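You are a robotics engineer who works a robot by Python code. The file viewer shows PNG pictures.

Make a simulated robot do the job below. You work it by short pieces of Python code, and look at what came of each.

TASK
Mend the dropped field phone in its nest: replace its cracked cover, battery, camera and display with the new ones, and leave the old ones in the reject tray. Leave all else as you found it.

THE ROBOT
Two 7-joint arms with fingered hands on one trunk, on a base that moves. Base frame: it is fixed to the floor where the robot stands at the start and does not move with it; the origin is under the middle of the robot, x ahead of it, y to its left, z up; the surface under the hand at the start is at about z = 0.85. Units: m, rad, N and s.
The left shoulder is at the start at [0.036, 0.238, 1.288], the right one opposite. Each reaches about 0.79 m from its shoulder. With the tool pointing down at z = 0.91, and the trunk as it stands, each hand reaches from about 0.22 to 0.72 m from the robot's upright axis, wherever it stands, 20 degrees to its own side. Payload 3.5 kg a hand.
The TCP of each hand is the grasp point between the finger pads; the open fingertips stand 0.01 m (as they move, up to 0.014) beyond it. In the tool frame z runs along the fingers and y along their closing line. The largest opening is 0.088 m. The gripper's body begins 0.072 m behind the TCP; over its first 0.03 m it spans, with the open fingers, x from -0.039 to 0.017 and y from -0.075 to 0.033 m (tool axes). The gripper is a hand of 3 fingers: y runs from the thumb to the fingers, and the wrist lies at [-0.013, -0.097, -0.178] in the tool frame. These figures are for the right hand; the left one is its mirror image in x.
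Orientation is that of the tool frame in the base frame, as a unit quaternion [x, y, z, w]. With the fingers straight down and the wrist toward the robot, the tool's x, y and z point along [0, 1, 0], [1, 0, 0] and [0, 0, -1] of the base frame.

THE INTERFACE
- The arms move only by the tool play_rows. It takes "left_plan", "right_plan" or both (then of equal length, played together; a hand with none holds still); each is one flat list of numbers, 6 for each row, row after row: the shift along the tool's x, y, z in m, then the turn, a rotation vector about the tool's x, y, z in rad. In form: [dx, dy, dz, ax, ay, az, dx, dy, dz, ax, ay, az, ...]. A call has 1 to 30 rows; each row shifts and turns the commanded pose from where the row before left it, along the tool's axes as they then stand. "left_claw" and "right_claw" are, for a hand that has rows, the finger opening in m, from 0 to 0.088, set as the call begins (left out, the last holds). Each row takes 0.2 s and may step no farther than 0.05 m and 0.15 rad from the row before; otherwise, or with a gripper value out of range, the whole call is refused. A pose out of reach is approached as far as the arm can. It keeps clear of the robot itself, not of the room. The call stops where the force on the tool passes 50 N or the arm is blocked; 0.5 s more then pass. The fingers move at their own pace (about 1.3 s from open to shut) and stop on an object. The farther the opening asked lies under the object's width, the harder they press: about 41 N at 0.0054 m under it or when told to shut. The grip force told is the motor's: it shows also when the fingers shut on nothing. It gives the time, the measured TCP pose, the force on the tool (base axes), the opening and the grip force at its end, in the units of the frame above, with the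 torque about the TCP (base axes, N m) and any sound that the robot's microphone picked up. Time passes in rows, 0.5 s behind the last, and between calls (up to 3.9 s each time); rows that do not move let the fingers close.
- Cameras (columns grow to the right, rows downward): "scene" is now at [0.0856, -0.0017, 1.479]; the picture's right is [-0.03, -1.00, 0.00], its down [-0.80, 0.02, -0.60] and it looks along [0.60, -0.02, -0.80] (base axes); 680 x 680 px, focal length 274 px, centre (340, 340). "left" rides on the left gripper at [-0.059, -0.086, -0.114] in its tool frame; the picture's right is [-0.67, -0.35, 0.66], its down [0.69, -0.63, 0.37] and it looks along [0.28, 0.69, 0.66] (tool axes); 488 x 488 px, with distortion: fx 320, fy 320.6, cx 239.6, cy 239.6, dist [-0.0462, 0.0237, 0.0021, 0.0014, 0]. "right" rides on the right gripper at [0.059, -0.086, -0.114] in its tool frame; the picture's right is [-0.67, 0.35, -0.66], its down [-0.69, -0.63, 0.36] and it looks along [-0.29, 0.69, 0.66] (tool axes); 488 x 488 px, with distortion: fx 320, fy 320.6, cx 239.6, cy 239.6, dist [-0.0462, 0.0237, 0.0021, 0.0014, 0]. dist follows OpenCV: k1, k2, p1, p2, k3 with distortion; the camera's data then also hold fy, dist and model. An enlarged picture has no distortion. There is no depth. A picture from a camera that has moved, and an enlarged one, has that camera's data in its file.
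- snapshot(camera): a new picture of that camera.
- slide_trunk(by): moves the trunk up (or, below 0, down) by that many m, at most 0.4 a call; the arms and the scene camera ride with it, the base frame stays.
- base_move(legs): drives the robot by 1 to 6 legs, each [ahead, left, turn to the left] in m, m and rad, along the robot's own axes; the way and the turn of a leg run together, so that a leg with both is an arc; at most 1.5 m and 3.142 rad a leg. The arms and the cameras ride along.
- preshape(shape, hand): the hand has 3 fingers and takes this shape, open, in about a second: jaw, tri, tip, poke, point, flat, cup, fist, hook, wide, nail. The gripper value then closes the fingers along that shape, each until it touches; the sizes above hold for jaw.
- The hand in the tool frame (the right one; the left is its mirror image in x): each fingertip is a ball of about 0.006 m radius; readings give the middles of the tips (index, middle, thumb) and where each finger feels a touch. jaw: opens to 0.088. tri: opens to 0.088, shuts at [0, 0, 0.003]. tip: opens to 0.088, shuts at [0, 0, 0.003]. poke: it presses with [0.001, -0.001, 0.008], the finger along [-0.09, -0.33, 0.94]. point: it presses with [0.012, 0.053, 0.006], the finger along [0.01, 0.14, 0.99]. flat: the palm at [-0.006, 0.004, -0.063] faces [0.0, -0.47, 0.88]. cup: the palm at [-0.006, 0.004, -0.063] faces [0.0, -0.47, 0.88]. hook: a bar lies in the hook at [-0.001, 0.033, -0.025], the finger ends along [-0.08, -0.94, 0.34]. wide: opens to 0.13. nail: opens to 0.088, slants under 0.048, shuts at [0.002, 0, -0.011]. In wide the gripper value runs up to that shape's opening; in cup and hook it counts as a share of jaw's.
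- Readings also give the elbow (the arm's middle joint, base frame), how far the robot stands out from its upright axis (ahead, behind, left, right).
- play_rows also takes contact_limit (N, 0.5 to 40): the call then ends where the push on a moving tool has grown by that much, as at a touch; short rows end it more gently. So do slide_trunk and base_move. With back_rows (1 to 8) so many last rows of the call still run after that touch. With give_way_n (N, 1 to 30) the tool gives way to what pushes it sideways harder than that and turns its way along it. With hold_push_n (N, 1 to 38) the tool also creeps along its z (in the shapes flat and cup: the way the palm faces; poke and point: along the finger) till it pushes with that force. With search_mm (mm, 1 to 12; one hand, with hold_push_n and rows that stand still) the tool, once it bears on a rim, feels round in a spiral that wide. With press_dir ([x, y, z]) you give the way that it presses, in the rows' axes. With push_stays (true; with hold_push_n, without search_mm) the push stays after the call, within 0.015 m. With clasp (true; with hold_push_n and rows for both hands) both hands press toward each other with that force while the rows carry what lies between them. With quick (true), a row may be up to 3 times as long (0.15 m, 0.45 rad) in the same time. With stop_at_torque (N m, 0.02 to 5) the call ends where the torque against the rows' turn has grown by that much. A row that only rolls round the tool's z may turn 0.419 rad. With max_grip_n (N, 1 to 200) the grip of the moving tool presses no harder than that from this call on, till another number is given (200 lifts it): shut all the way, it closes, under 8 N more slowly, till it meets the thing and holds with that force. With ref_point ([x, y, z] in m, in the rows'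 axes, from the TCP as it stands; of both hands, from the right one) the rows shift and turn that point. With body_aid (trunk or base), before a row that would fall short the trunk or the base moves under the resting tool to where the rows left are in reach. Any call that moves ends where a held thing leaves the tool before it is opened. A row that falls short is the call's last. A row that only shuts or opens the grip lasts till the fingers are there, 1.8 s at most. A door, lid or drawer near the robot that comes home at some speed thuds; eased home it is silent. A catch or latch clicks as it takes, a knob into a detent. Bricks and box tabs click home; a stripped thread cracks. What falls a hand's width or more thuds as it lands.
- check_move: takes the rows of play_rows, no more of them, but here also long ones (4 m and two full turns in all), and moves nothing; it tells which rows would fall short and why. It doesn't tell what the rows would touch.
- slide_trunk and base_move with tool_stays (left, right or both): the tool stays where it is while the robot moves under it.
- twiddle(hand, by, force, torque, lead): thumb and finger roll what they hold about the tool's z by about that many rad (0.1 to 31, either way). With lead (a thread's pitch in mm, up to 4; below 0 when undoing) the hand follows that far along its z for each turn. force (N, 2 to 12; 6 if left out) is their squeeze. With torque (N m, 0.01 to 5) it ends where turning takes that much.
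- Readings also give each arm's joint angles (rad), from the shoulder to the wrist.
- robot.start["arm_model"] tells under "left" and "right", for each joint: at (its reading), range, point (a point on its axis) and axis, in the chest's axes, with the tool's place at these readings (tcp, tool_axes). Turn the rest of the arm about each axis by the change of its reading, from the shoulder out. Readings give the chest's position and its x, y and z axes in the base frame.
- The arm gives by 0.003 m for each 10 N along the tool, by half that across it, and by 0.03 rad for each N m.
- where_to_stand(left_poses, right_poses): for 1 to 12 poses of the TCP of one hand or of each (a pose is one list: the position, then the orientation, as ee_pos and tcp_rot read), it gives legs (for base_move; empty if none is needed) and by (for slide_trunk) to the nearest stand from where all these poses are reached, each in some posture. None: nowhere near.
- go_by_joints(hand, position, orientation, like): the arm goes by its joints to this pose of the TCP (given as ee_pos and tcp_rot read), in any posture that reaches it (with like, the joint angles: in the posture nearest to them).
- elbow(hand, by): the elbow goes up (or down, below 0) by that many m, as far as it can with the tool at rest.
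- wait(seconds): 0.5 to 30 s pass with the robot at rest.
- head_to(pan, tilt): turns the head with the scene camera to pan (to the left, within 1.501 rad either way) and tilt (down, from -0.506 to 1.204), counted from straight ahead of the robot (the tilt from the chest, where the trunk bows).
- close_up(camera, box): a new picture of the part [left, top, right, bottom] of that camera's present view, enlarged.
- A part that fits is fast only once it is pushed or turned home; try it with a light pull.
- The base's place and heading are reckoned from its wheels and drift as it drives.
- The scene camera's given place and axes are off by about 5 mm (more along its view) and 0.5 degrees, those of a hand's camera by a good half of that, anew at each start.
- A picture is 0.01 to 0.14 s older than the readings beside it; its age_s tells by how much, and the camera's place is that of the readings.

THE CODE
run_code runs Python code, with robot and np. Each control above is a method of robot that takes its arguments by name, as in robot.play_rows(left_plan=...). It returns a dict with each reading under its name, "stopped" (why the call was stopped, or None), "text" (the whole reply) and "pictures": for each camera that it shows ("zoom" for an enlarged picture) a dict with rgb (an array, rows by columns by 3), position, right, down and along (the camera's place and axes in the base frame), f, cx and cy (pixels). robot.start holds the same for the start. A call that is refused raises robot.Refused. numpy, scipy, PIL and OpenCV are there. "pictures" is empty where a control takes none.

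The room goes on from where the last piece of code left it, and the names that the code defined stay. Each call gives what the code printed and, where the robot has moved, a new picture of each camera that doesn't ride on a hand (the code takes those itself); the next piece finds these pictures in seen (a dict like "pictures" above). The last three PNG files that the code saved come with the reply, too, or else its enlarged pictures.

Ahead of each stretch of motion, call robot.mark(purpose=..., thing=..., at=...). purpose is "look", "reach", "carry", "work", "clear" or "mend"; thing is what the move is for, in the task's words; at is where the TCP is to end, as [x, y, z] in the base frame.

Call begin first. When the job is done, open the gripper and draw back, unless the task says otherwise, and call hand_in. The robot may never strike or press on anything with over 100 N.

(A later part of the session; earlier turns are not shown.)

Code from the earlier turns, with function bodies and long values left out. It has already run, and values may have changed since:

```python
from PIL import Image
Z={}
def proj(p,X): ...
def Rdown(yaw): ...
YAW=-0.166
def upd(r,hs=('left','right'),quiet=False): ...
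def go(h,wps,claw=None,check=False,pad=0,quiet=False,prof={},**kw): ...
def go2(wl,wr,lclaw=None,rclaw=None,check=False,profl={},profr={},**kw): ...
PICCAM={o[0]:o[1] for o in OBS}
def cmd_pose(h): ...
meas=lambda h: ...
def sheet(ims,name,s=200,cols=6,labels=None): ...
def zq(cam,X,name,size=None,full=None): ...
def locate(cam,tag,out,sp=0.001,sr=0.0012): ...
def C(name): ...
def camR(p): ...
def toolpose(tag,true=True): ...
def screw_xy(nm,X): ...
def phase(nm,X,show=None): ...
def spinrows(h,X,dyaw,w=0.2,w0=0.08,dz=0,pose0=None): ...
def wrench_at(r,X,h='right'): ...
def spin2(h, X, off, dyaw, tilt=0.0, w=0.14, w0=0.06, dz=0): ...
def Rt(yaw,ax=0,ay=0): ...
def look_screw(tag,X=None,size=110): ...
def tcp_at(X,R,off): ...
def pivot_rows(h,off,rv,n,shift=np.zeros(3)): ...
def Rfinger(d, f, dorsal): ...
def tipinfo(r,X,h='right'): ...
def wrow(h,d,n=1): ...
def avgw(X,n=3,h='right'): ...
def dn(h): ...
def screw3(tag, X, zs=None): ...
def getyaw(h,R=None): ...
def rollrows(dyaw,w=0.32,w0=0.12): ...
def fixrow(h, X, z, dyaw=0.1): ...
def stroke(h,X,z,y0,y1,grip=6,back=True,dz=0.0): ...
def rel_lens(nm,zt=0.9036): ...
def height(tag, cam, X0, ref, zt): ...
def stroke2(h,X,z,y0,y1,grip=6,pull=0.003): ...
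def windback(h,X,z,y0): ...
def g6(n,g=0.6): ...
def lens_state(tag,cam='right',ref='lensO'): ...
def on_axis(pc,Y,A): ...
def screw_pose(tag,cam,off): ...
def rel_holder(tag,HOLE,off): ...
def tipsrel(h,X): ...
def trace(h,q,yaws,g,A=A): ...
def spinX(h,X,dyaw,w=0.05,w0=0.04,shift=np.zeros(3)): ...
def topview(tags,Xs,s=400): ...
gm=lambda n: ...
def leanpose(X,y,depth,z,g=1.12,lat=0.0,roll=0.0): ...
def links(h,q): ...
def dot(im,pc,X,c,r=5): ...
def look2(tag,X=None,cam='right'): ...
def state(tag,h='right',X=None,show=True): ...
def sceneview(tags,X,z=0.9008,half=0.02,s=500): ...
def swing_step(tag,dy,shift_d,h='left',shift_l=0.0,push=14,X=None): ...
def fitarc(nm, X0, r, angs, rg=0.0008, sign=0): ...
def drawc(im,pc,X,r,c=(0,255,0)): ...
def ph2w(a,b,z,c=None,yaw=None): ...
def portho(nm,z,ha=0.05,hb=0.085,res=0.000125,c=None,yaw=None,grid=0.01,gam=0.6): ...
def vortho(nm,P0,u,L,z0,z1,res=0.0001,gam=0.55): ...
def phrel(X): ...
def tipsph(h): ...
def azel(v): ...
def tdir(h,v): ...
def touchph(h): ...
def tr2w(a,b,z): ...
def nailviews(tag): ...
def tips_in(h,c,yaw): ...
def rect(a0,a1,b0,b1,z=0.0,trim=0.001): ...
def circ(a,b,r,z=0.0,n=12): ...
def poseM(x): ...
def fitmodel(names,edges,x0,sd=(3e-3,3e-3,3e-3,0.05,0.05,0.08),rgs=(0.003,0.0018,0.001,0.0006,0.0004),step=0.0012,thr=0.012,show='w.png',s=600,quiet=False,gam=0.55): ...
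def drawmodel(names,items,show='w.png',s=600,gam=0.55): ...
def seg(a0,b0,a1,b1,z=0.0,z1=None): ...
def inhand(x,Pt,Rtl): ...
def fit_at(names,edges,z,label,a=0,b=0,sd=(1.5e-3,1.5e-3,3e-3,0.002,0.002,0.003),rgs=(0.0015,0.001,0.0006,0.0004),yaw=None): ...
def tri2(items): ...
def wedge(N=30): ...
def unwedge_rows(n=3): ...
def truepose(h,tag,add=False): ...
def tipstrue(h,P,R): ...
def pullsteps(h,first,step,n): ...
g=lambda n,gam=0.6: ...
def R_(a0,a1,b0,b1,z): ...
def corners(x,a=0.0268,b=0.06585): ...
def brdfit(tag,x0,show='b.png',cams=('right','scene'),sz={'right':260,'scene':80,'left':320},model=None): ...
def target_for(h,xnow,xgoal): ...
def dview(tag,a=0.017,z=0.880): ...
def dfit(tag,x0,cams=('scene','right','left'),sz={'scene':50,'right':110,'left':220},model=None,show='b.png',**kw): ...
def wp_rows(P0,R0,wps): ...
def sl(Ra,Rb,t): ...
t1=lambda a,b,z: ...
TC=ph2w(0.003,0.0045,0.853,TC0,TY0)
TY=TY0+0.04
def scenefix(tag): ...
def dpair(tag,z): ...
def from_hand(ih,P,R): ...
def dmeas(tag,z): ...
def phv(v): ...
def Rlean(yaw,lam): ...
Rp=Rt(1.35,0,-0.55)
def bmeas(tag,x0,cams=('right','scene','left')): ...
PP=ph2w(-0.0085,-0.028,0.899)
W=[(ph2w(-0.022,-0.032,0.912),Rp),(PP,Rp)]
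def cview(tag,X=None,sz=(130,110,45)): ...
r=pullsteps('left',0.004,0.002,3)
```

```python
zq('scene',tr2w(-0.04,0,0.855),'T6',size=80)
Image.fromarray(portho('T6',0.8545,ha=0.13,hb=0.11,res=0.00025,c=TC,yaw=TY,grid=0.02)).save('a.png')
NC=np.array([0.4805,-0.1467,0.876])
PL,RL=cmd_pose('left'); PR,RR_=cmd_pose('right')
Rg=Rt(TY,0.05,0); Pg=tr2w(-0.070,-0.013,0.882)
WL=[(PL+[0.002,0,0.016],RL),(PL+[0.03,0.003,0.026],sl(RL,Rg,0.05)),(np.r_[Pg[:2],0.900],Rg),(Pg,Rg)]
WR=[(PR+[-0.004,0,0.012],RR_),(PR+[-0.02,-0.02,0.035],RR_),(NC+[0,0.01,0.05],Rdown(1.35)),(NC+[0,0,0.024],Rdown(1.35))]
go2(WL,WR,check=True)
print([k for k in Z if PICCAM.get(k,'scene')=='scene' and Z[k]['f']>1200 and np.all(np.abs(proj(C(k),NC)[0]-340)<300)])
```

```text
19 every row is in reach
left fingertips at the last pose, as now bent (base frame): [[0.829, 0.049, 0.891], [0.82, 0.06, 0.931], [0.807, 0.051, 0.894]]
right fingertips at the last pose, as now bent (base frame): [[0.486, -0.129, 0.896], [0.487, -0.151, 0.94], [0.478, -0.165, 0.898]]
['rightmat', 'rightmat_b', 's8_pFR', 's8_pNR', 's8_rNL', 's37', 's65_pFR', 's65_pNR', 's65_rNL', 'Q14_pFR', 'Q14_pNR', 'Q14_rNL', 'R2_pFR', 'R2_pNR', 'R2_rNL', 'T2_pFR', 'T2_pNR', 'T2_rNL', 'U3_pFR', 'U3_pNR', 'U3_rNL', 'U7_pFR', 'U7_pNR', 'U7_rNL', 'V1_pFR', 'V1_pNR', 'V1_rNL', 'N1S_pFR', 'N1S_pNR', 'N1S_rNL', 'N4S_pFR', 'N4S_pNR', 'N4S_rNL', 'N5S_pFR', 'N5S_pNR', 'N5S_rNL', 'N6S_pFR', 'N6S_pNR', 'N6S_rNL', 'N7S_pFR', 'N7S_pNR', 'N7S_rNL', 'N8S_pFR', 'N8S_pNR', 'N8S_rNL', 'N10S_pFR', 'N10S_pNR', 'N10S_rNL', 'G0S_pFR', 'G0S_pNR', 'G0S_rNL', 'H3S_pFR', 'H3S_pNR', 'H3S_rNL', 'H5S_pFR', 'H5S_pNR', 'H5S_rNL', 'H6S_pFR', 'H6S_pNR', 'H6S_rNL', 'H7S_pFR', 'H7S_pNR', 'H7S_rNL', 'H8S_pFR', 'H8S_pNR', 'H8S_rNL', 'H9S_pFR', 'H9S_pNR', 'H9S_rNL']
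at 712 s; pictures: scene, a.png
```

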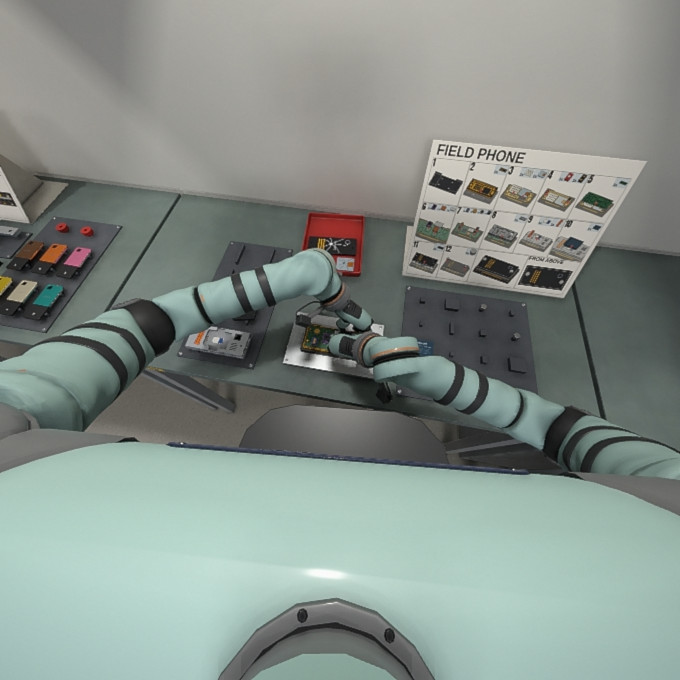

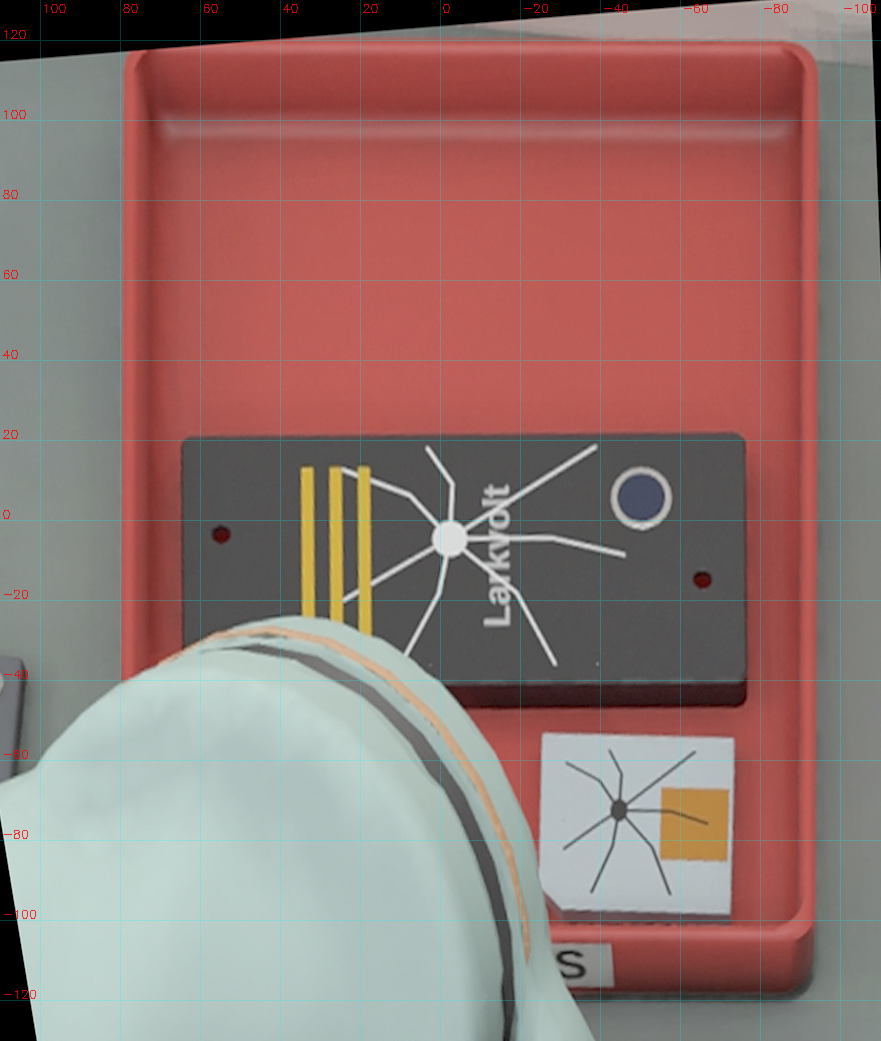

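```python
Pg=tr2w(-0.070,-0.0115,0.880)
WL=[(PL+[0.002,0,0.016],RL),(PL+[0.03,0.003,0.026],sl(RL,Rg,0.05)),(np.r_[Pg[:2],0.900],Rg),(Pg,Rg)]
robot.mark(purpose='carry',thing='old camera, to the reject tray',at=[float(x) for x in tr2w(-0.070,-0.0115,0.857)])
r=go2(WL,WR)
zq('left',tr2w(-0.07,-0.012,0.86),'J0l',size=260); zq('right',NC,'J0r',size=130); scenefix('J0S'); zq('scene',NC,'J0s',size=30)
sheet([g('J0l'),g('J0r'),g('J0s')],'a.png',s=660,cols=3)
```

```text
t 717.0 stopped: None
left [0.8195 0.0537 0.8782] yaw -0.074 zax [-0.052  0.003 -0.999] F [1.4, -0.4, 0.2] T [-0.02, -0.01, -0.03] w 0.0041 gf 24.4 q [ 0.93  0.24 -0.84  0.98  0.73 -1.24  1.18] tips [[-0.0032, 0.0084, -0.0093], [0.0077, -0.0021, -0.0491], [-0.0017, -0.0108, -0.0108]]
right [ 0.4811 -0.1459  0.8991] yaw 1.346 zax [ 0.     0.002 -1.   ] F [-0.3, 0.3, -1.6] T [-0.03, -0.02, 0.01] w 0.0224 gf 0.0 q [ 0.33  1.08 -0.88  2.22  1.4  -0.99 -0.19] tips [[-0.0003, 0.0176, 0.0023], [-0.0065, -0.0031, -0.0407], [-0.0004, -0.0178, 0.0039]]
  | left_touch: [[-0.0004, 0.0063, -0.0044], -, [0.0008, -0.0083, -0.005]]
  | left joints allow a turn about the tool's z of: [1.047, -0.698]
  | right joints allow a turn about the tool's z of: [2.094, -4.887]
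J0S used ['pFR', 'pNL', 'pNR', 'lNR', 'lNL', 'rFL', 'rFR', 'rNL', 'rNR'] cam shift mm [-0.04 -0.17 -0.01] rot [0.2 0.1 0.3] res 0.6
at 717 s; pictures: scene, a.png
```

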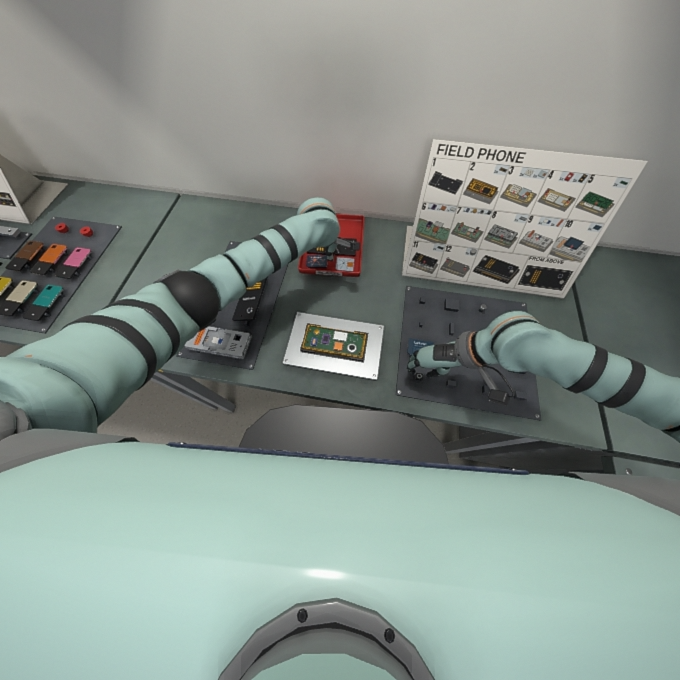

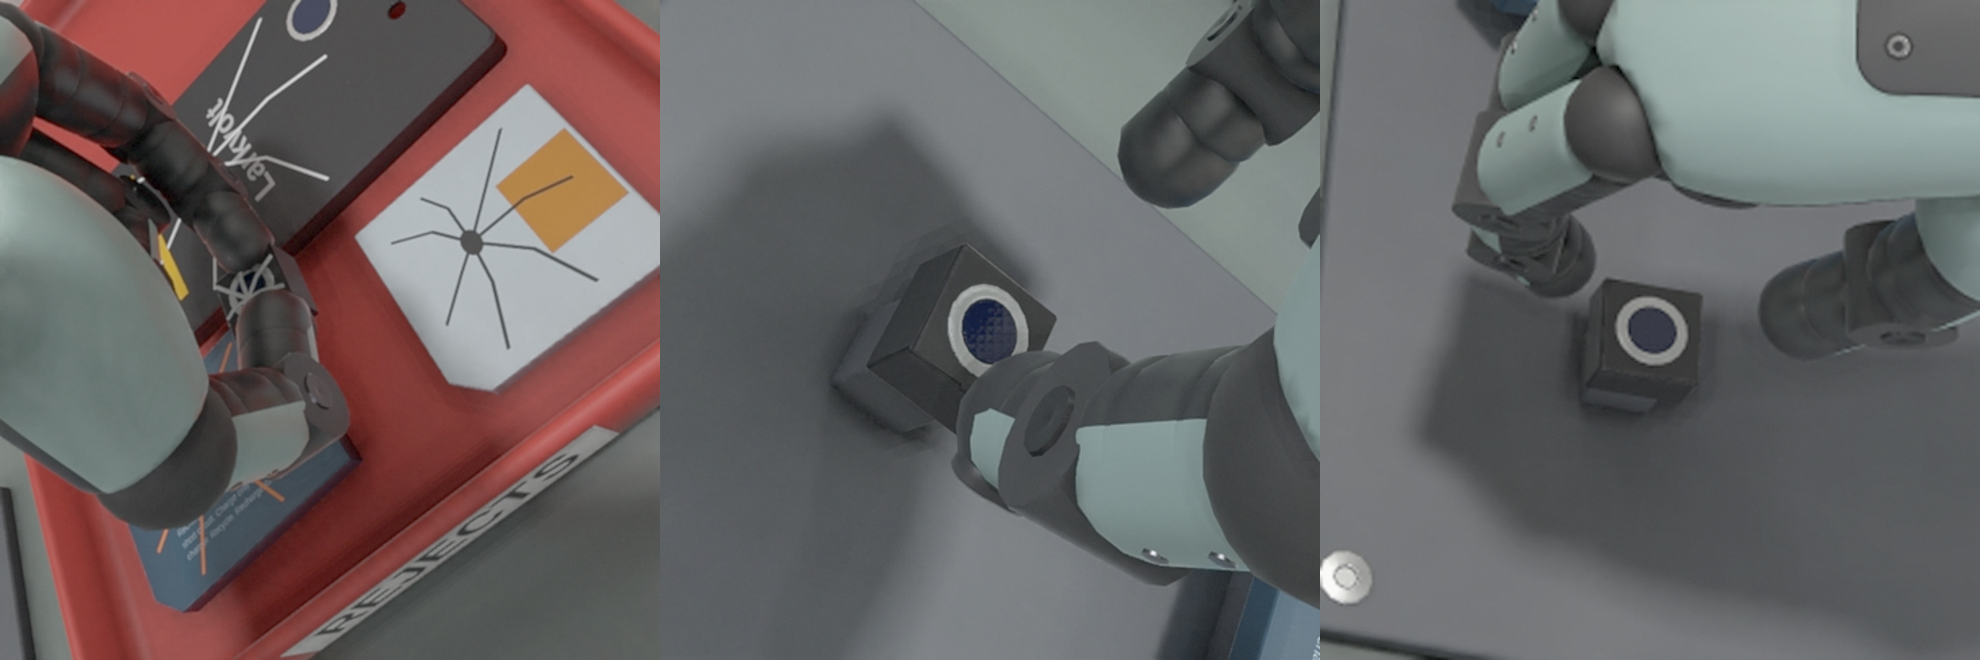

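```python
r=upd(robot.play_rows(left_plan=wrow('left',[0,0,-0.010],1)+wrow('left',[0,0,-0.007],1)+wrow('left',[0,0,-0.0025],1),max_grip_n=9),('left',))
robot.mark(purpose='clear',thing='old camera',at=[float(x) for x in Pg+[0,0,0.01]])
r=upd(robot.play_rows(left_plan=[0.]*6+wrow('left',[0,0,0.008],1)+wrow('left',[0,0,0.022],2),left_claw=0.016),('left',))
zq('left',tr2w(-0.07,-0.012,0.86),'J1l',size=260); zq('scene',tr2w(-0.06,0,0.855),'T7',size=70); zq('scene',ph2w(0,0,0.88),'J1s',size=72)
sheet([g('J1l'),g('T7'),g('J1s')],'a.png',s=660,cols=3)
```

```text
t 718.1 stopped: None
left [0.8203 0.0535 0.859 ] yaw -0.074 zax [-0.052  0.003 -0.999] F [-0.2, -0.2, 0.0] T [-0.01, 0.04, 0.0] w 0.0051 gf 9.5 q [ 0.93  0.21 -0.86  0.89  0.7  -1.15  1.16] tips [[-0.0032, 0.0084, -0.0093], [0.0077, -0.0021, -0.0491], [-0.0008, -0.0114, -0.0118]]
  | left_touch: [[-0.0003, 0.0073, -0.0049], -, [0.0021, -0.0066, -0.0059]]
  | left joints allow a turn about the tool's z of: [0.873, -0.698]
t 720.0 stopped: None
left [0.8187 0.056  0.8907] yaw -0.074 zax [-0.052  0.003 -0.999] F [0.0, -1.4, -1.2] T [0.01, 0.0, 0.02] w 0.017 gf 0.0 q [ 0.93  0.25 -0.81  1.02  0.74 -1.28  1.19] tips [[-0.0023, 0.0137, -0.0097], [0.0073, -0.0042, -0.0399], [-0.0019, -0.015, -0.0119]]
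  | left joints allow a turn about the tool's z of: [1.047, -0.873]
at 720 s; pictures: scene, a.png
```

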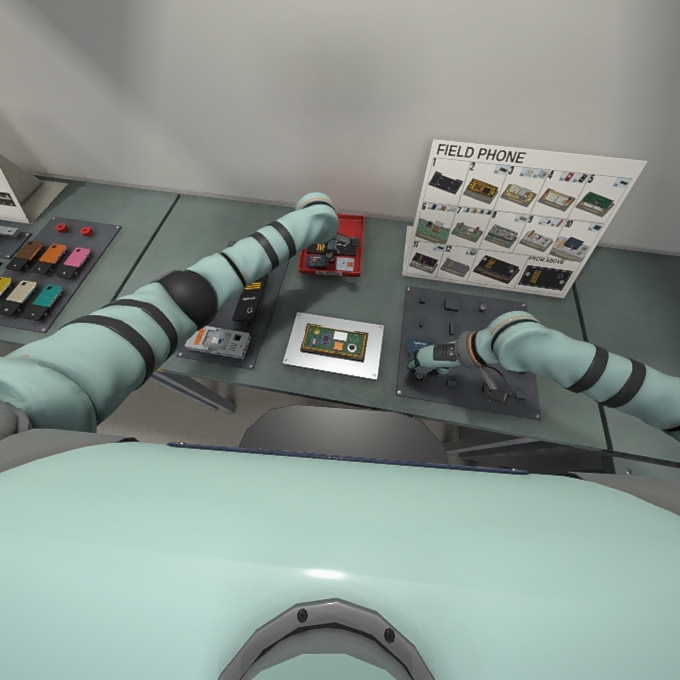

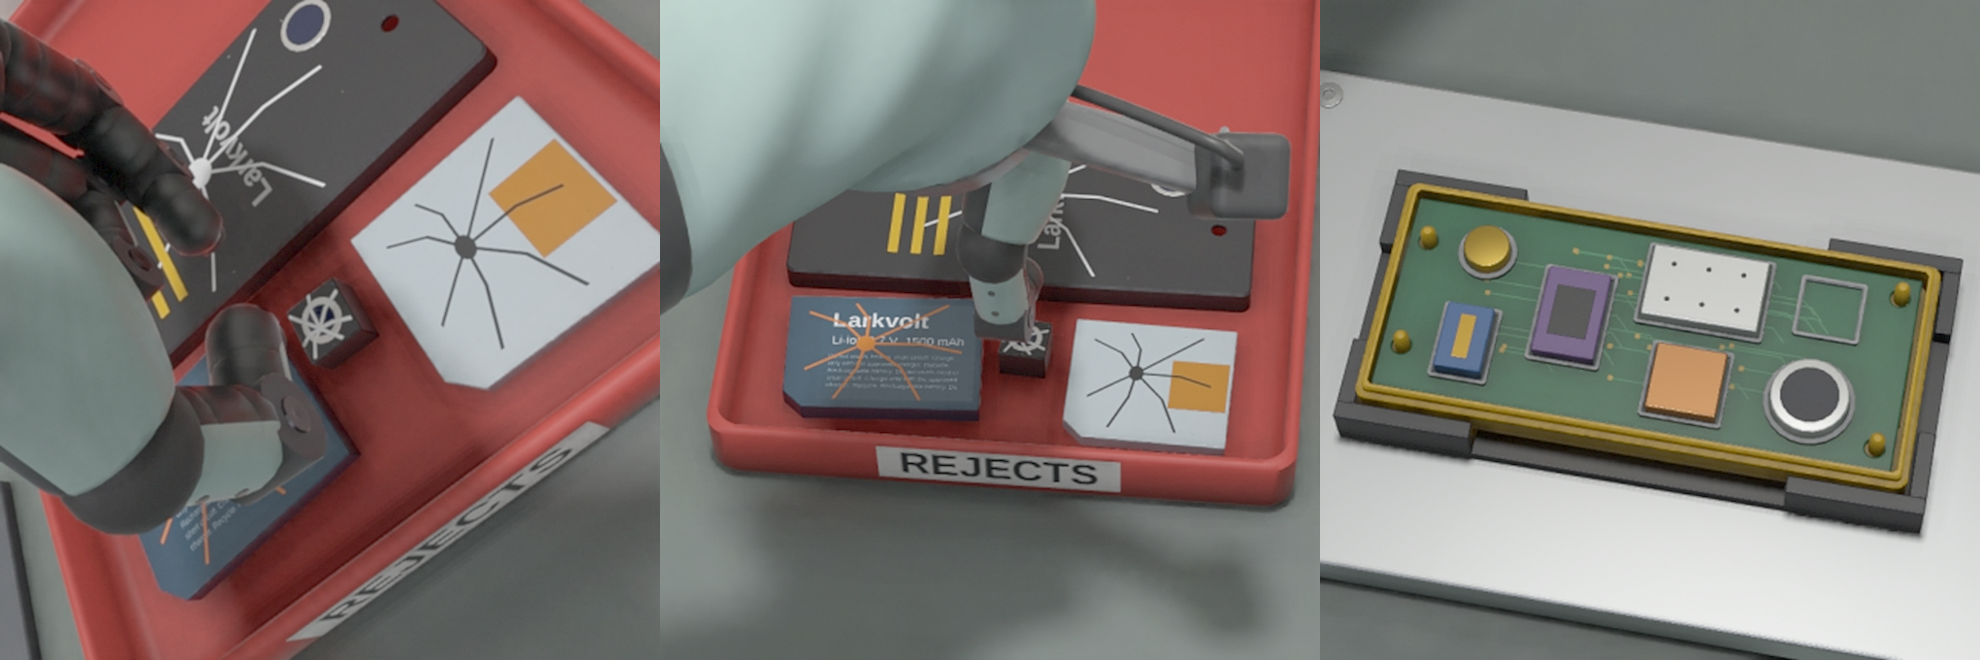

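```python
scenefix('J2S'); P,R=truepose('right','J2R')
zq('scene',ph2w(0.0155,-0.044,0.88),'J2k',size=24); zq('right',NC,'J2r',size=110); zq('scene',NC,'J2s',size=24)
X,res=tri2([('J0r',(328,331),660),('J0s',(333,330),660)]); print(X,res)
A=portho('J2k',0.8808,ha=0.016,hb=0.016,res=0.00004,c=ph2w(0.0155,-0.044,0),grid=0.002); B=portho('J2s',X[2],ha=0.016,hb=0.016,res=0.00004,c=X,yaw=-0.166,grid=0.002)
Image.fromarray(np.hstack([A,B])).save('a.png')
```

```text
J2S used ['pFL', 'pFR', 'pNL', 'pNR', 'lNR', 'lNL', 'rFL', 'rFR', 'rNL', 'rNR'] cam shift mm [-0.06 -0.11 -0.07] rot [0.3 0.1 0.2] res 0.5
J2R right 4 bolts; true TCP (phone frame) [-0.0486 -0.1973  0.8993] cmd [-0.0493 -0.1985  0.9   ]
[ 0.4803 -0.1473  0.876 ] [0.2, 0.2]
at 720 s; pictures: scene, a.png
```

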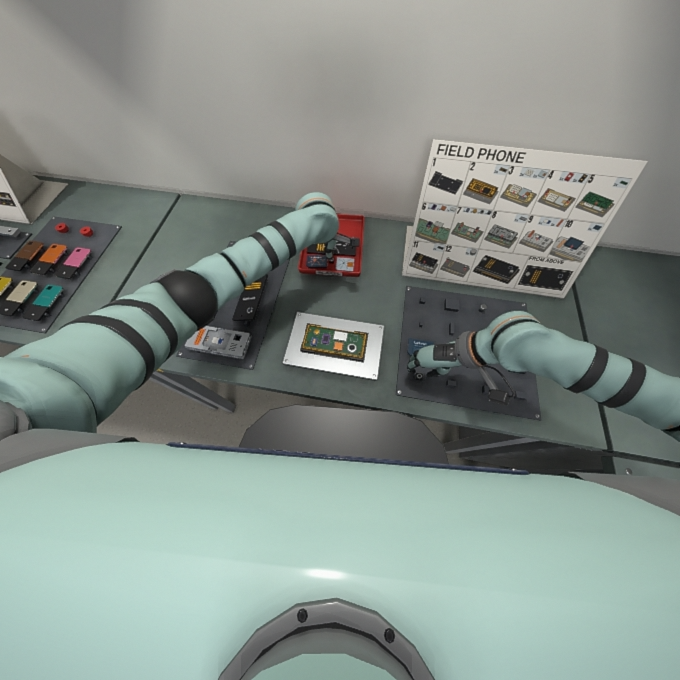

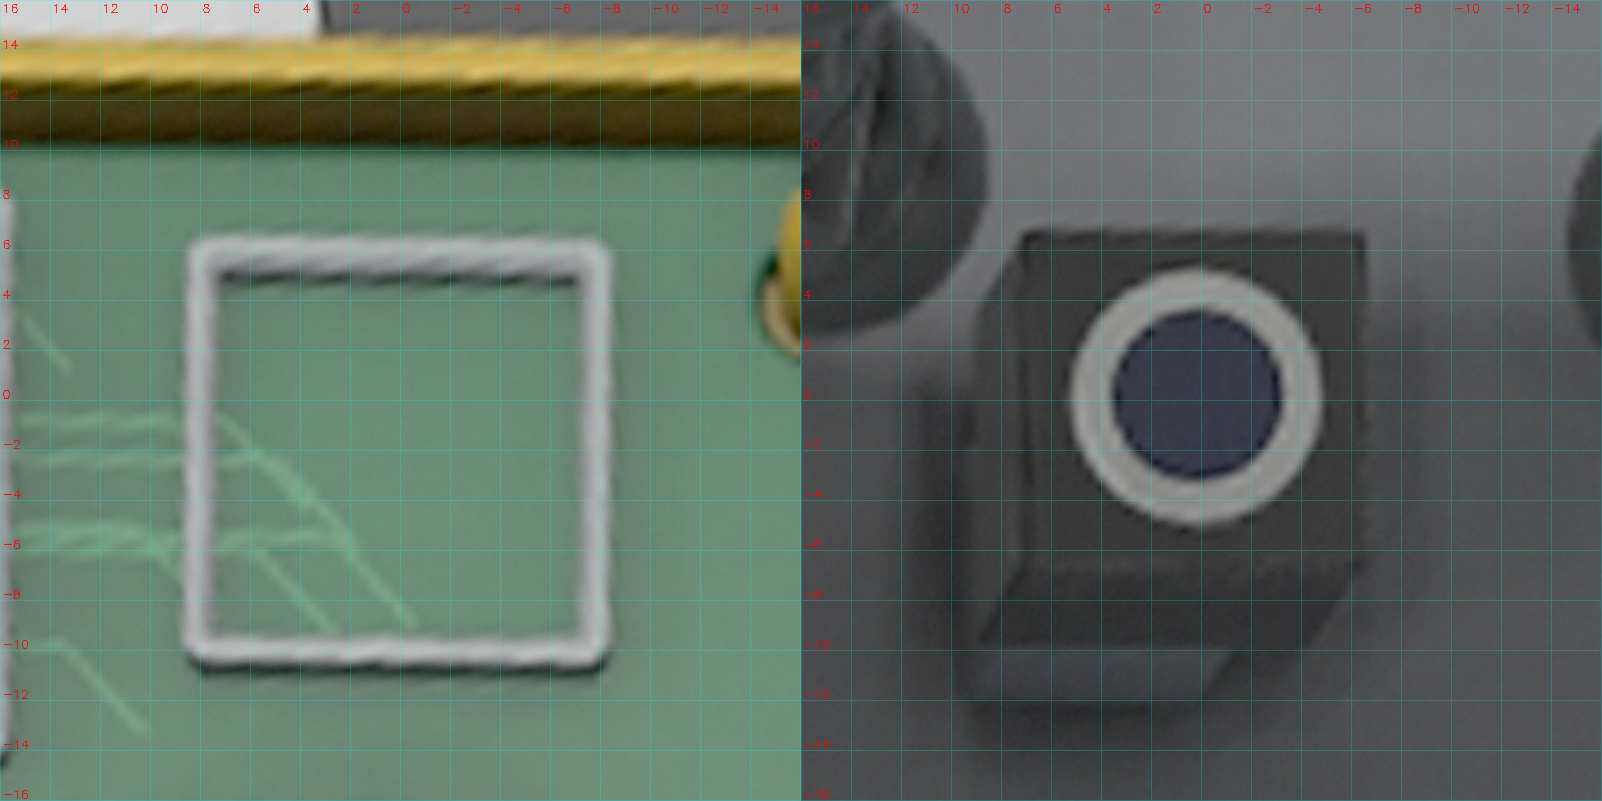

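```python
CAMM=circ(0,0,5.0,0.0)+circ(0,0,3.4,0.0)+rect(-6.9,6.9,-6.9,6.9,0.0)
xC=fitmodel(['J2r','J2s'],CAMM,[*X,0,0,-0.172],sd=(1e-3,1e-3,1e-3,0.005,0.005,0.03),show=None,rgs=(0.001,0.0006,0.0004),step=0.0008); print(inhand(xC,P,R)[0].round(4))
Ptrue=P.copy()
r=upd(robot.preshape(shape='nail',hand='right'),quiet=True); r=upd(robot.preshape(shape='jaw',hand='left'),quiet=True)
PL,RL=cmd_pose('left'); PR,RR_=cmd_pose('right')
Rc=Rdown(xC[5]+np.pi/2); Pc=xC[:3]+Rc@np.array([-0.0005,0.0,0.0])+[0,0,0.006]
MF=np.array([0.5618,0.3132,0.8807]); Rm=Rdown(-0.175)
robot.mark(purpose='reach',thing='new camera',at=[float(x) for x in xC[:3]-[0,0,0.0115]])
r=go2([(PL+[-0.01,0.01,0.025],RL),(MF+[0.02,-0.02,0.045],Rm),(MF+[0,0,0.022],Rm)],[(np.r_[Pc[:2],0.897],Rc),(Pc,Rc)],lclaw=0.078,rclaw=0.018)
def cmeas(tag,x0,model=None,sd=(1e-3,1e-3,1e-3,0.02,0.02,0.03),rgs=(0.0015,0.001,0.0006,0.0004),extra=[]):
    scenefix(tag+'S'); P,R=truepose('right',tag+'R'); zq('right',x0[:3]-[0,0,0.003],tag+'r',size=110); zq('scene',x0[:3]-[0,0,0.003],tag+'s',size=24)
    M=CAMM if model is None else model
    x=fitmodel([tag+'r',tag+'s'],M,x0,sd=sd,show=None,rgs=rgs,step=0.0008); print('phone',phrel(x[:3]).round(4),'in hand',inhand(x,P,R)[0].round(4))
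    drawmodel([tag+'r',tag+'s'],[(M,x,(255,0,0))]+extra,'a.png',800,0.45); return x,P,R
xC1,P,R=cmeas('K0',xC)
```

```text
fit [ 0.4804 -0.147   0.8763] tilt [-0.055  0.001] yaw -0.1533 sd [0.08 0.06 0.15] [0.025 0.008 0.019] inl 186/209/232
[ 0.0011 -0.0018  0.023 ]
t 739.3 stopped: None
left [0.5618 0.3145 0.9037] yaw -0.177 zax [ 0.001 -0.004 -1.   ] F [-0.7, -0.4, -0.2] T [-0.03, -0.01, 0.02] w 0.0779 gf 0.1 q [-0.07  1.21 -0.51  2.26  0.67 -1.07  1.21] tips [[-0.0052, 0.0445, 0.0035], [0.0086, 0.0445, 0.0027], [-0.0002, -0.0453, 0.0028]]
right [ 0.4823 -0.1472  0.8826] yaw 1.419 zax [-0.004  0.    -1.   ] F [0.3, 0.4, -0.5] T [0.07, -0.01, -0.01] w 0.0181 gf 0.0 q [ 0.35  1.06 -0.92  2.14  1.47 -0.98 -0.34] tips [[0.0015, 0.0145, -0.0113], [-0.0065, -0.0031, -0.0407], [0.002, -0.0161, -0.0124]]
  | left joints allow a turn about the tool's z of: [0.524, -1.92]
  | right joints allow a turn about the tool's z of: [2.094, -4.014]
K0S used ['pFL', 'pFR', 'pNL', 'pNR', 'lFR', 'lNR', 'lNL', 'rFL', 'rFR', 'rNL', 'rNR'] cam shift mm [-0.05 -0.16 -0.01] rot [ 0.1 -0.   0.2] res 0.4
K0R right 4 bolts; true TCP (phone frame) [-0.0477 -0.1985  0.8829] cmd [-0.0495 -0.1988  0.882 ]
fit [ 0.4805 -0.147   0.8762] tilt [-0.049  0.01 ] yaw -0.1587 sd [0.08 0.06 0.13] [0.02  0.028 0.022] inl 163/193/232
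phone [-0.0497 -0.199   0.8762] in hand [ 0.002  -0.0005  0.0067]
at 739 s; pictures: scene, a.png
```

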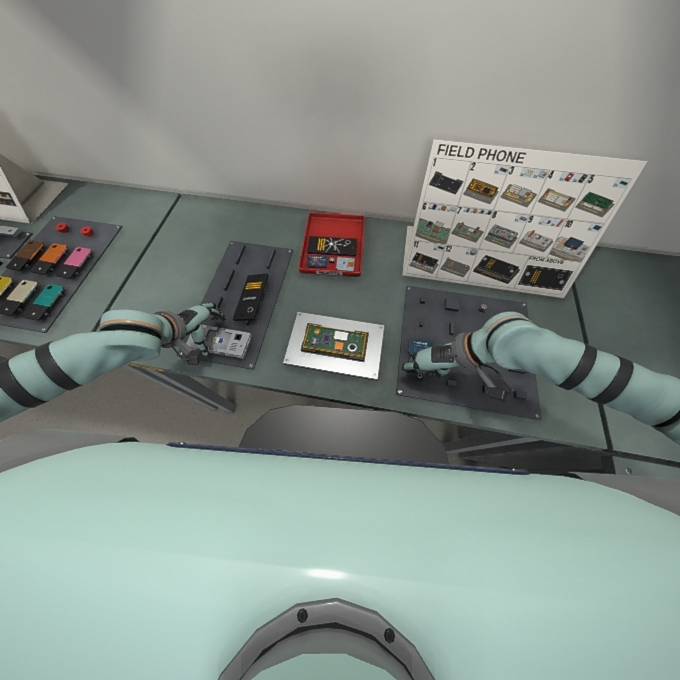

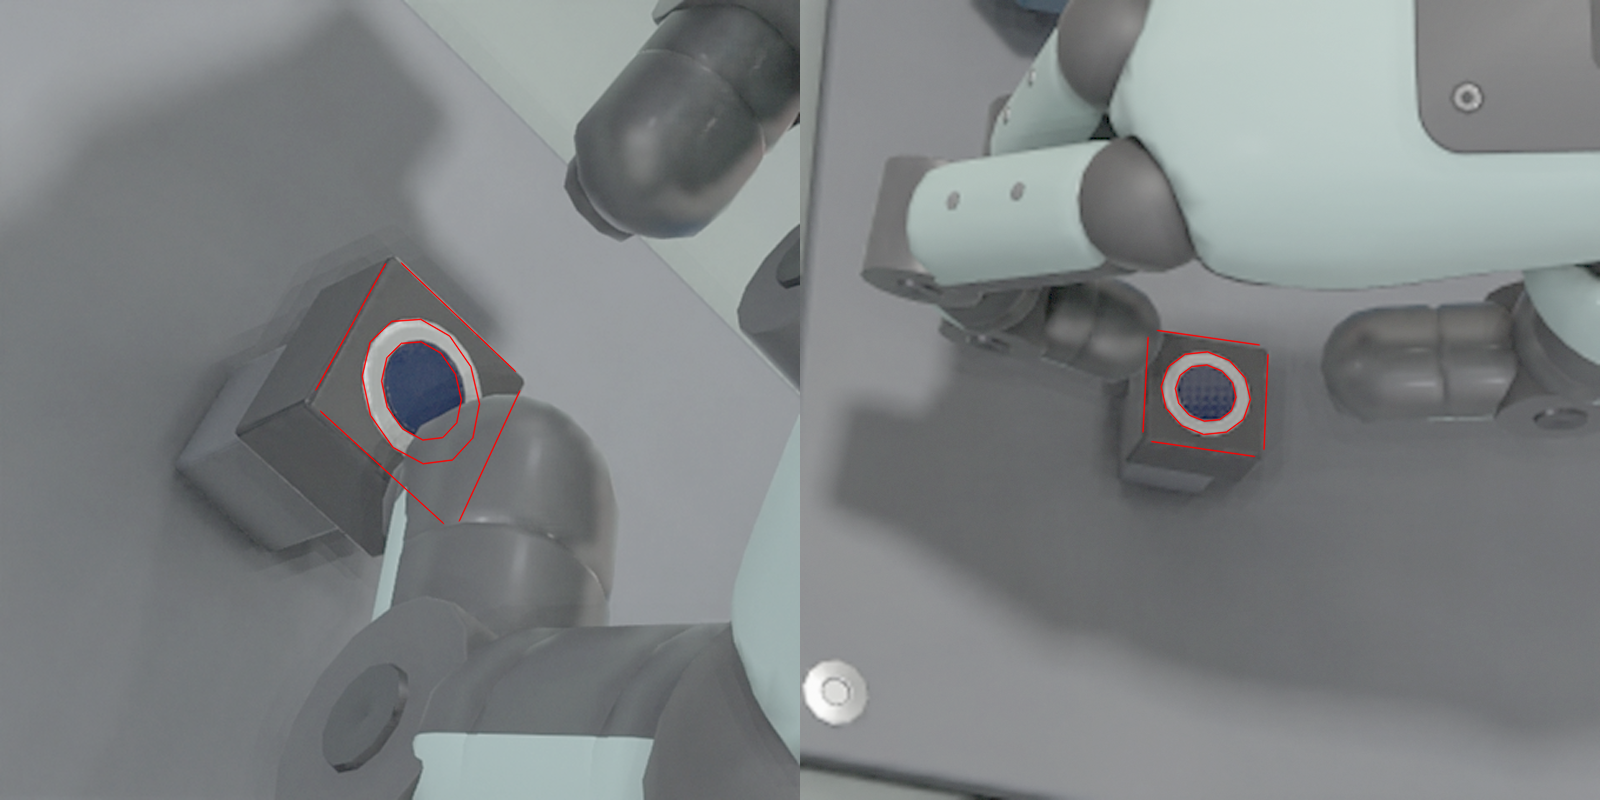

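```python
CAMM=circ(0,0,5.05,0.0)+circ(0,0,3.45,0.0)+rect(-6.9,6.9,-6.9,6.9,-0.0005)
P0,R0=cmd_pose('right')
r=go('right',[(P0+R0@np.array([0.0002,0.0003,0.0185]),R0)],prof=dict(v=0.010,v0=0.007,v1=0.003,a=0.005),quiet=True)
xC1,P,R=cmeas('K1',np.r_[xC1[:3],0,0,-0.165],sd=(1e-3,1e-3,1e-3,0.003,0.003,0.02)); print(r['right_fingertips'])
```

```text
K1S used ['pFL', 'pFR', 'pNL', 'pNR', 'lFR', 'lNR', 'lNL', 'rFL', 'rFR', 'rNL', 'rNR'] cam shift mm [-0.12 -0.16 -0.08] rot [ 0.2 -0.   0.2] res 0.4
K1R right 4 bolts; true TCP (phone frame) [-0.0502 -0.197   0.8633] cmd [-0.0498 -0.1985  0.864 ]
fit [ 0.4804 -0.147   0.8764] tilt [-0.001  0.   ] yaw -0.1683 sd [0.08 0.05 0.1 ] [0.007 0.005 0.02 ] inl 171/192/232
phone [-0.0498 -0.199   0.8764] in hand [-0.0004 -0.0021 -0.0131]
[[0.0015, 0.0145, -0.0113], [-0.0065, -0.0031, -0.0407], [0.002, -0.0161, -0.0124]]
at 740 s; pictures: scene, a.png
```

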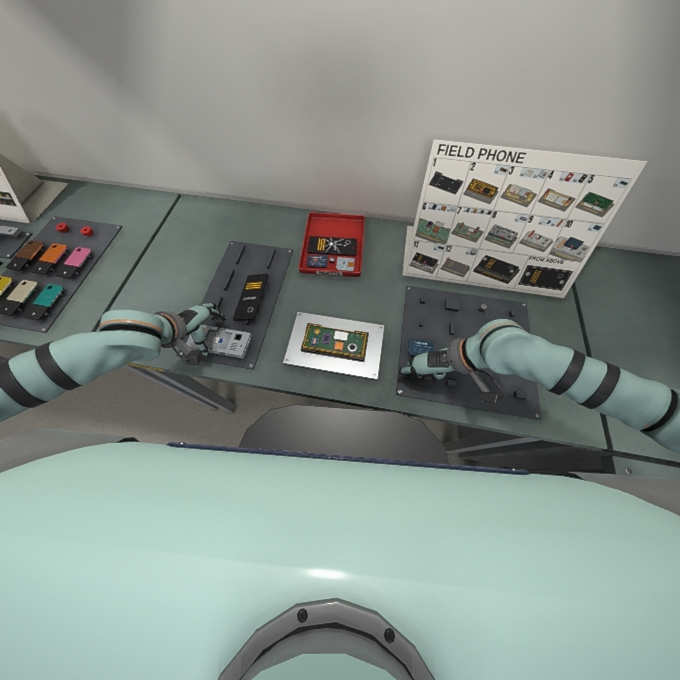

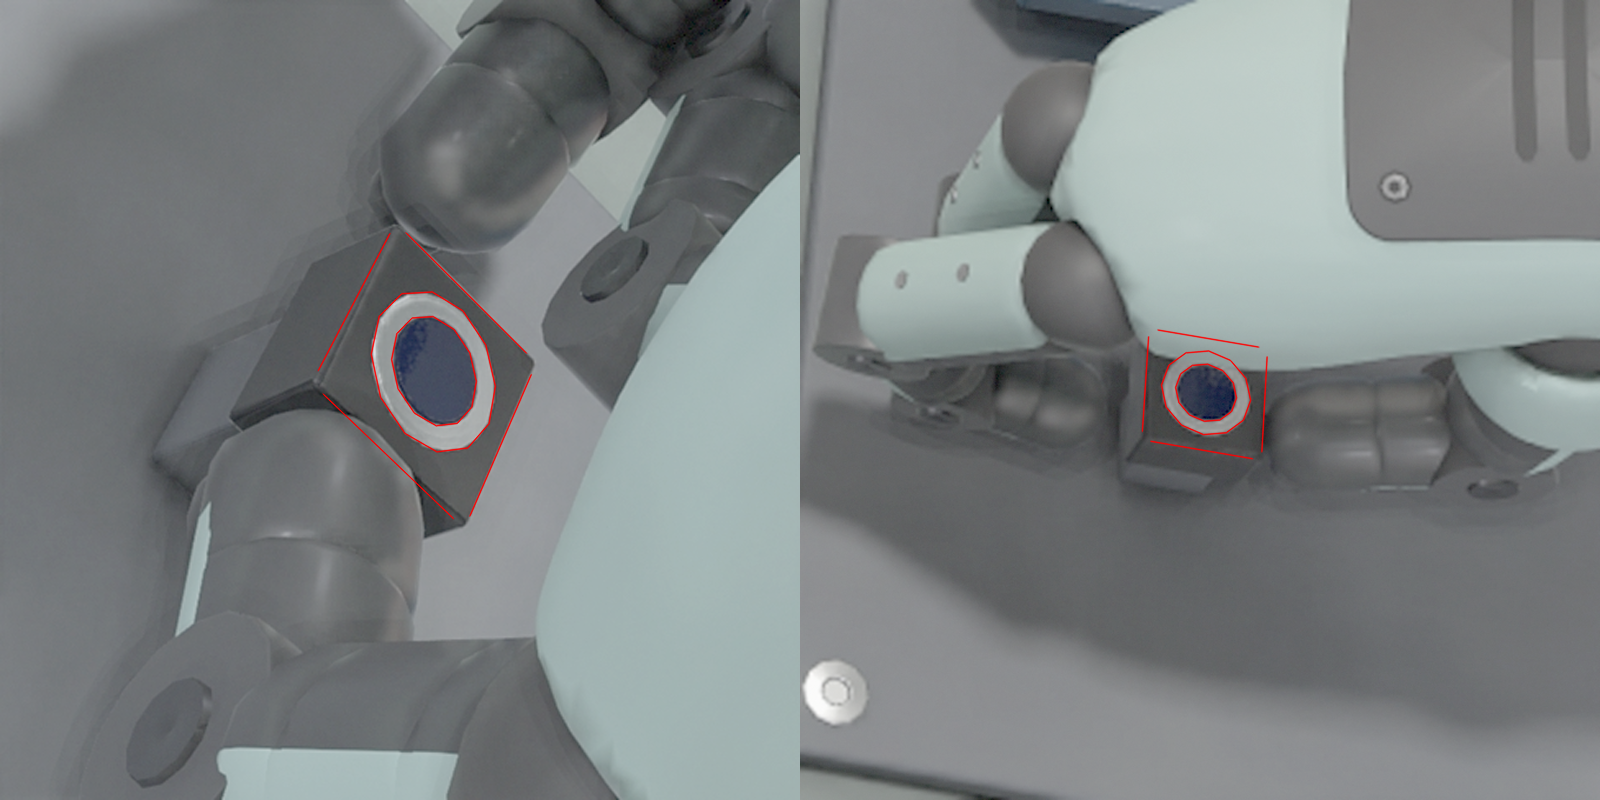

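```python
r=upd(robot.play_rows(right_plan=[-0.0007,-0.0007,-0.0010,0,0,0]),('right',),True)
r=upd(robot.play_rows(right_plan=[0.]*6,right_claw=0.0,max_grip_n=7),('right',))
xC2,P,R=cmeas('K2',xC1,sd=(1e-3,1e-3,1e-3,0.05,0.05,0.05))
```

```text
t 741.8 stopped: None
right [ 0.4818 -0.1467  0.8639] yaw 1.419 zax [-0.004  0.    -1.   ] F [-0.1, 0.6, -0.2] T [0.0, 0.01, 0.0] w 0.0117 gf 7.4 q [ 0.33  1.03 -0.94  2.1   1.45 -0.96 -0.38] tips [[0.0023, 0.0102, -0.0105], [-0.0062, -0.0031, -0.0435], [0.0024, -0.013, -0.0118]]
  | left_mean force: [0.25, 0.16, -0.2]
  | right_mean force: [0.1, -0.2, 0.2]
  | right_touch: [[0.0007, 0.0058, -0.0091], -, [0.0006, -0.0086, -0.0103]]
  | right joints allow a turn about the tool's z of: [2.094, -4.887]
K2S used ['pFL', 'pFR', 'pNL', 'pNR', 'lFR', 'lNR', 'lNL', 'rFL', 'rFR', 'rNL', 'rNR'] cam shift mm [-0.12 -0.19 -0.07] rot [ 0.2 -0.1  0.2] res 0.5
K2R right 4 bolts; true TCP (phone frame) [-0.0488 -0.1982  0.8645] cmd [-0.0488 -0.199   0.865 ]
fit [ 0.48   -0.1472  0.8774] tilt [-0.018  0.024] yaw -0.1488 sd [0.08 0.06 0.11] [0.022 0.02  0.021] inl 172/181/232
phone [-0.0501 -0.1993  0.8774] in hand [ 0.0013 -0.0011 -0.0129]
at 742 s; pictures: scene, a.png
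```

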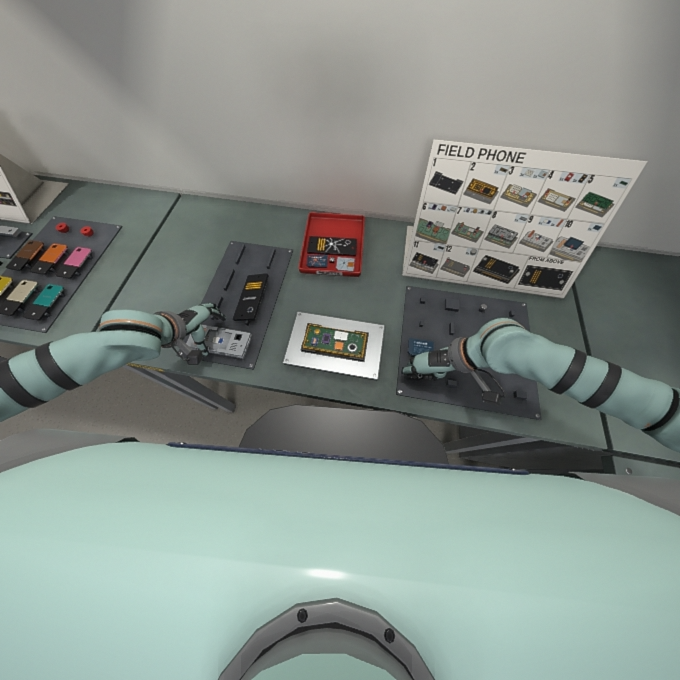

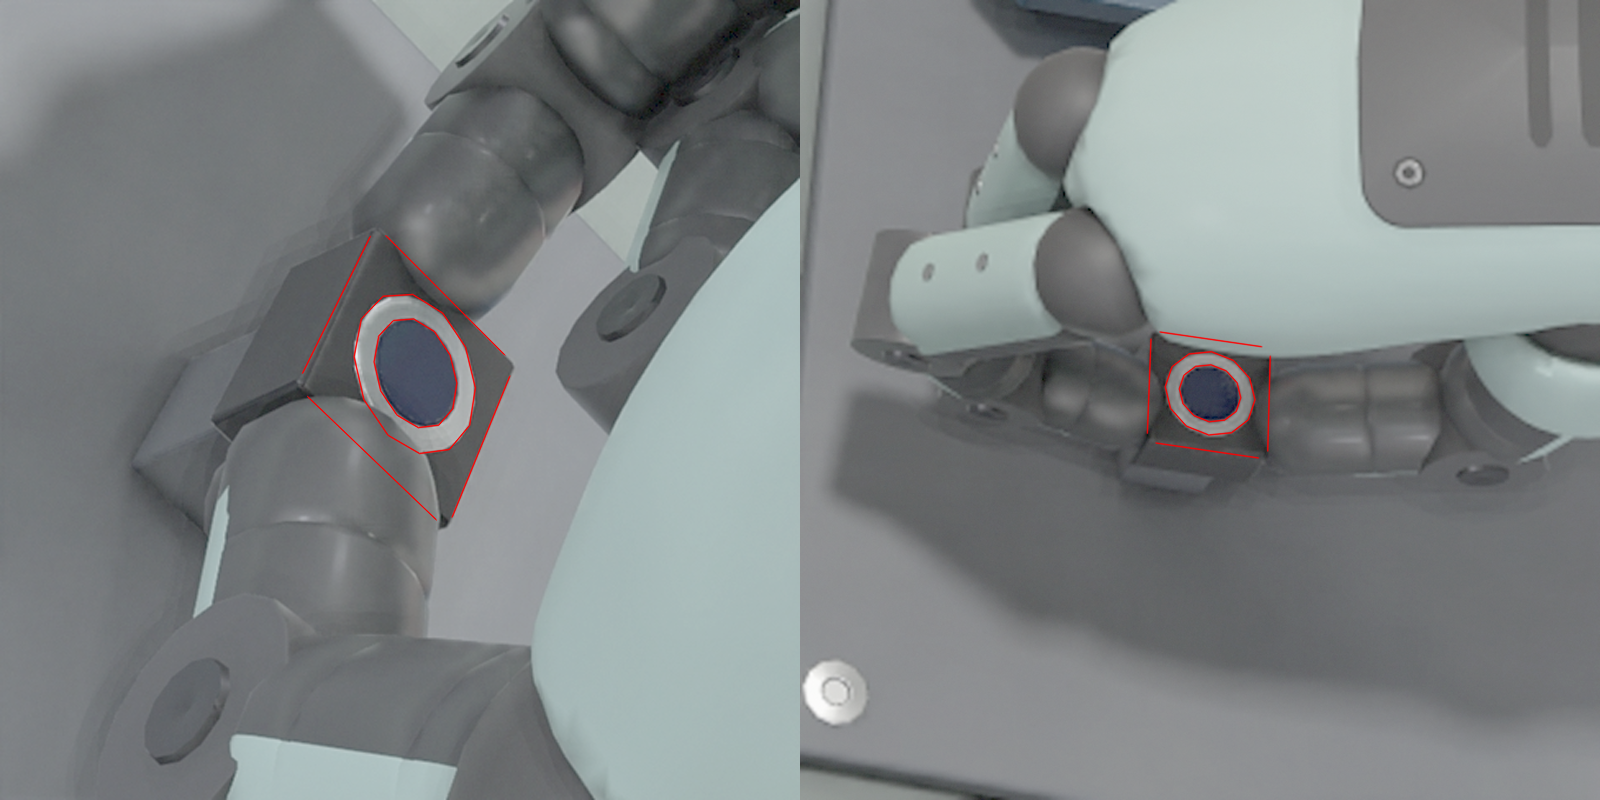

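```python
robot.mark(purpose='carry',thing='new camera, to its socket',at=[float(x) for x in ph2w(0.0145,-0.043,0.877)])
xg=np.r_[ph2w(0.0138,-0.0439,0.8955),0,0,YAW]; xn=xC2.copy(); xn[3:5]*=0.5; xn[5]=-0.158
Pg,Rg=target_for('right',xn,xg); P0,R0=cmd_pose('right'); print(phrel(Pg))
ihC=inhand(xC2,P,R)
r=go('right',[(np.r_[P0[:2],0.900],R0),(np.r_[Pg[:2],0.901],Rg),(Pg,Rg)],prof=dict(v=0.035,v0=0.008,v1=0.004,a=0.009,blend=0.015))
SOCK=rect(-8.5,8.5,-8.5,8.5,0)+rect(-7.4,7.4,-7.4,7.4,0)
P,R=truepose('right','K3R')
xS=np.r_[ph2w(0.0135,-0.0439,0.8808),0,0,YAW]
xC3,P,R=cmeas('K3',from_hand(ihC,P,R),sd=(1e-3,1e-3,1e-3,0.03,0.03,0.03),extra=[(SOCK,xS,(0,255,0))])
```

```text
[ 0.0152 -0.0436  0.8831]
t 744.4 stopped: None
right [ 0.5723 -0.0049  0.8822] yaw 1.413 zax [ 0.012  0.003 -1.   ] F [-0.1, -0.4, -0.6] T [0.0, 0.0, 0.0] w 0.0103 gf 7.3 q [ 0.64  0.57 -1.02  1.8   1.36 -1.14 -0.09] tips [[0.0028, 0.01, -0.0106], [-0.0065, -0.0023, -0.0489], [0.0022, -0.0111, -0.0118]]
  | right_touch: [[0.002, 0.006, -0.0104], -, [0.0013, -0.0074, -0.0124]]
  | right joints allow a turn about the tool's z of: [1.745, -4.014]
K3R right 3 bolts; true TCP (phone frame) [ 0.0161 -0.043   0.8818] cmd [ 0.0152 -0.0437  0.883 ]
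K3S used ['pFL', 'pFR', 'pNL', 'pNR', 'lFR', 'lNR', 'lNL', 'rFR', 'rNL', 'rNR'] cam shift mm [-0.14 -0.19 -0.03] rot [ 0.3 -0.1  0.1] res 0.6
K3R right 3 bolts; true TCP (phone frame) [ 0.0161 -0.0431  0.8818] cmd [ 0.0152 -0.0437  0.883 ]
fit [ 0.5696 -0.005   0.8947] tilt [-0.063  0.001] yaw -0.1237 sd [0.1  0.07 0.14] [0.025 0.017 0.023] inl 174/197/232
phone [ 0.0148 -0.0442  0.8947] in hand [ 0.0012 -0.0011 -0.0129]
at 744 s; pictures: scene, a.png
```

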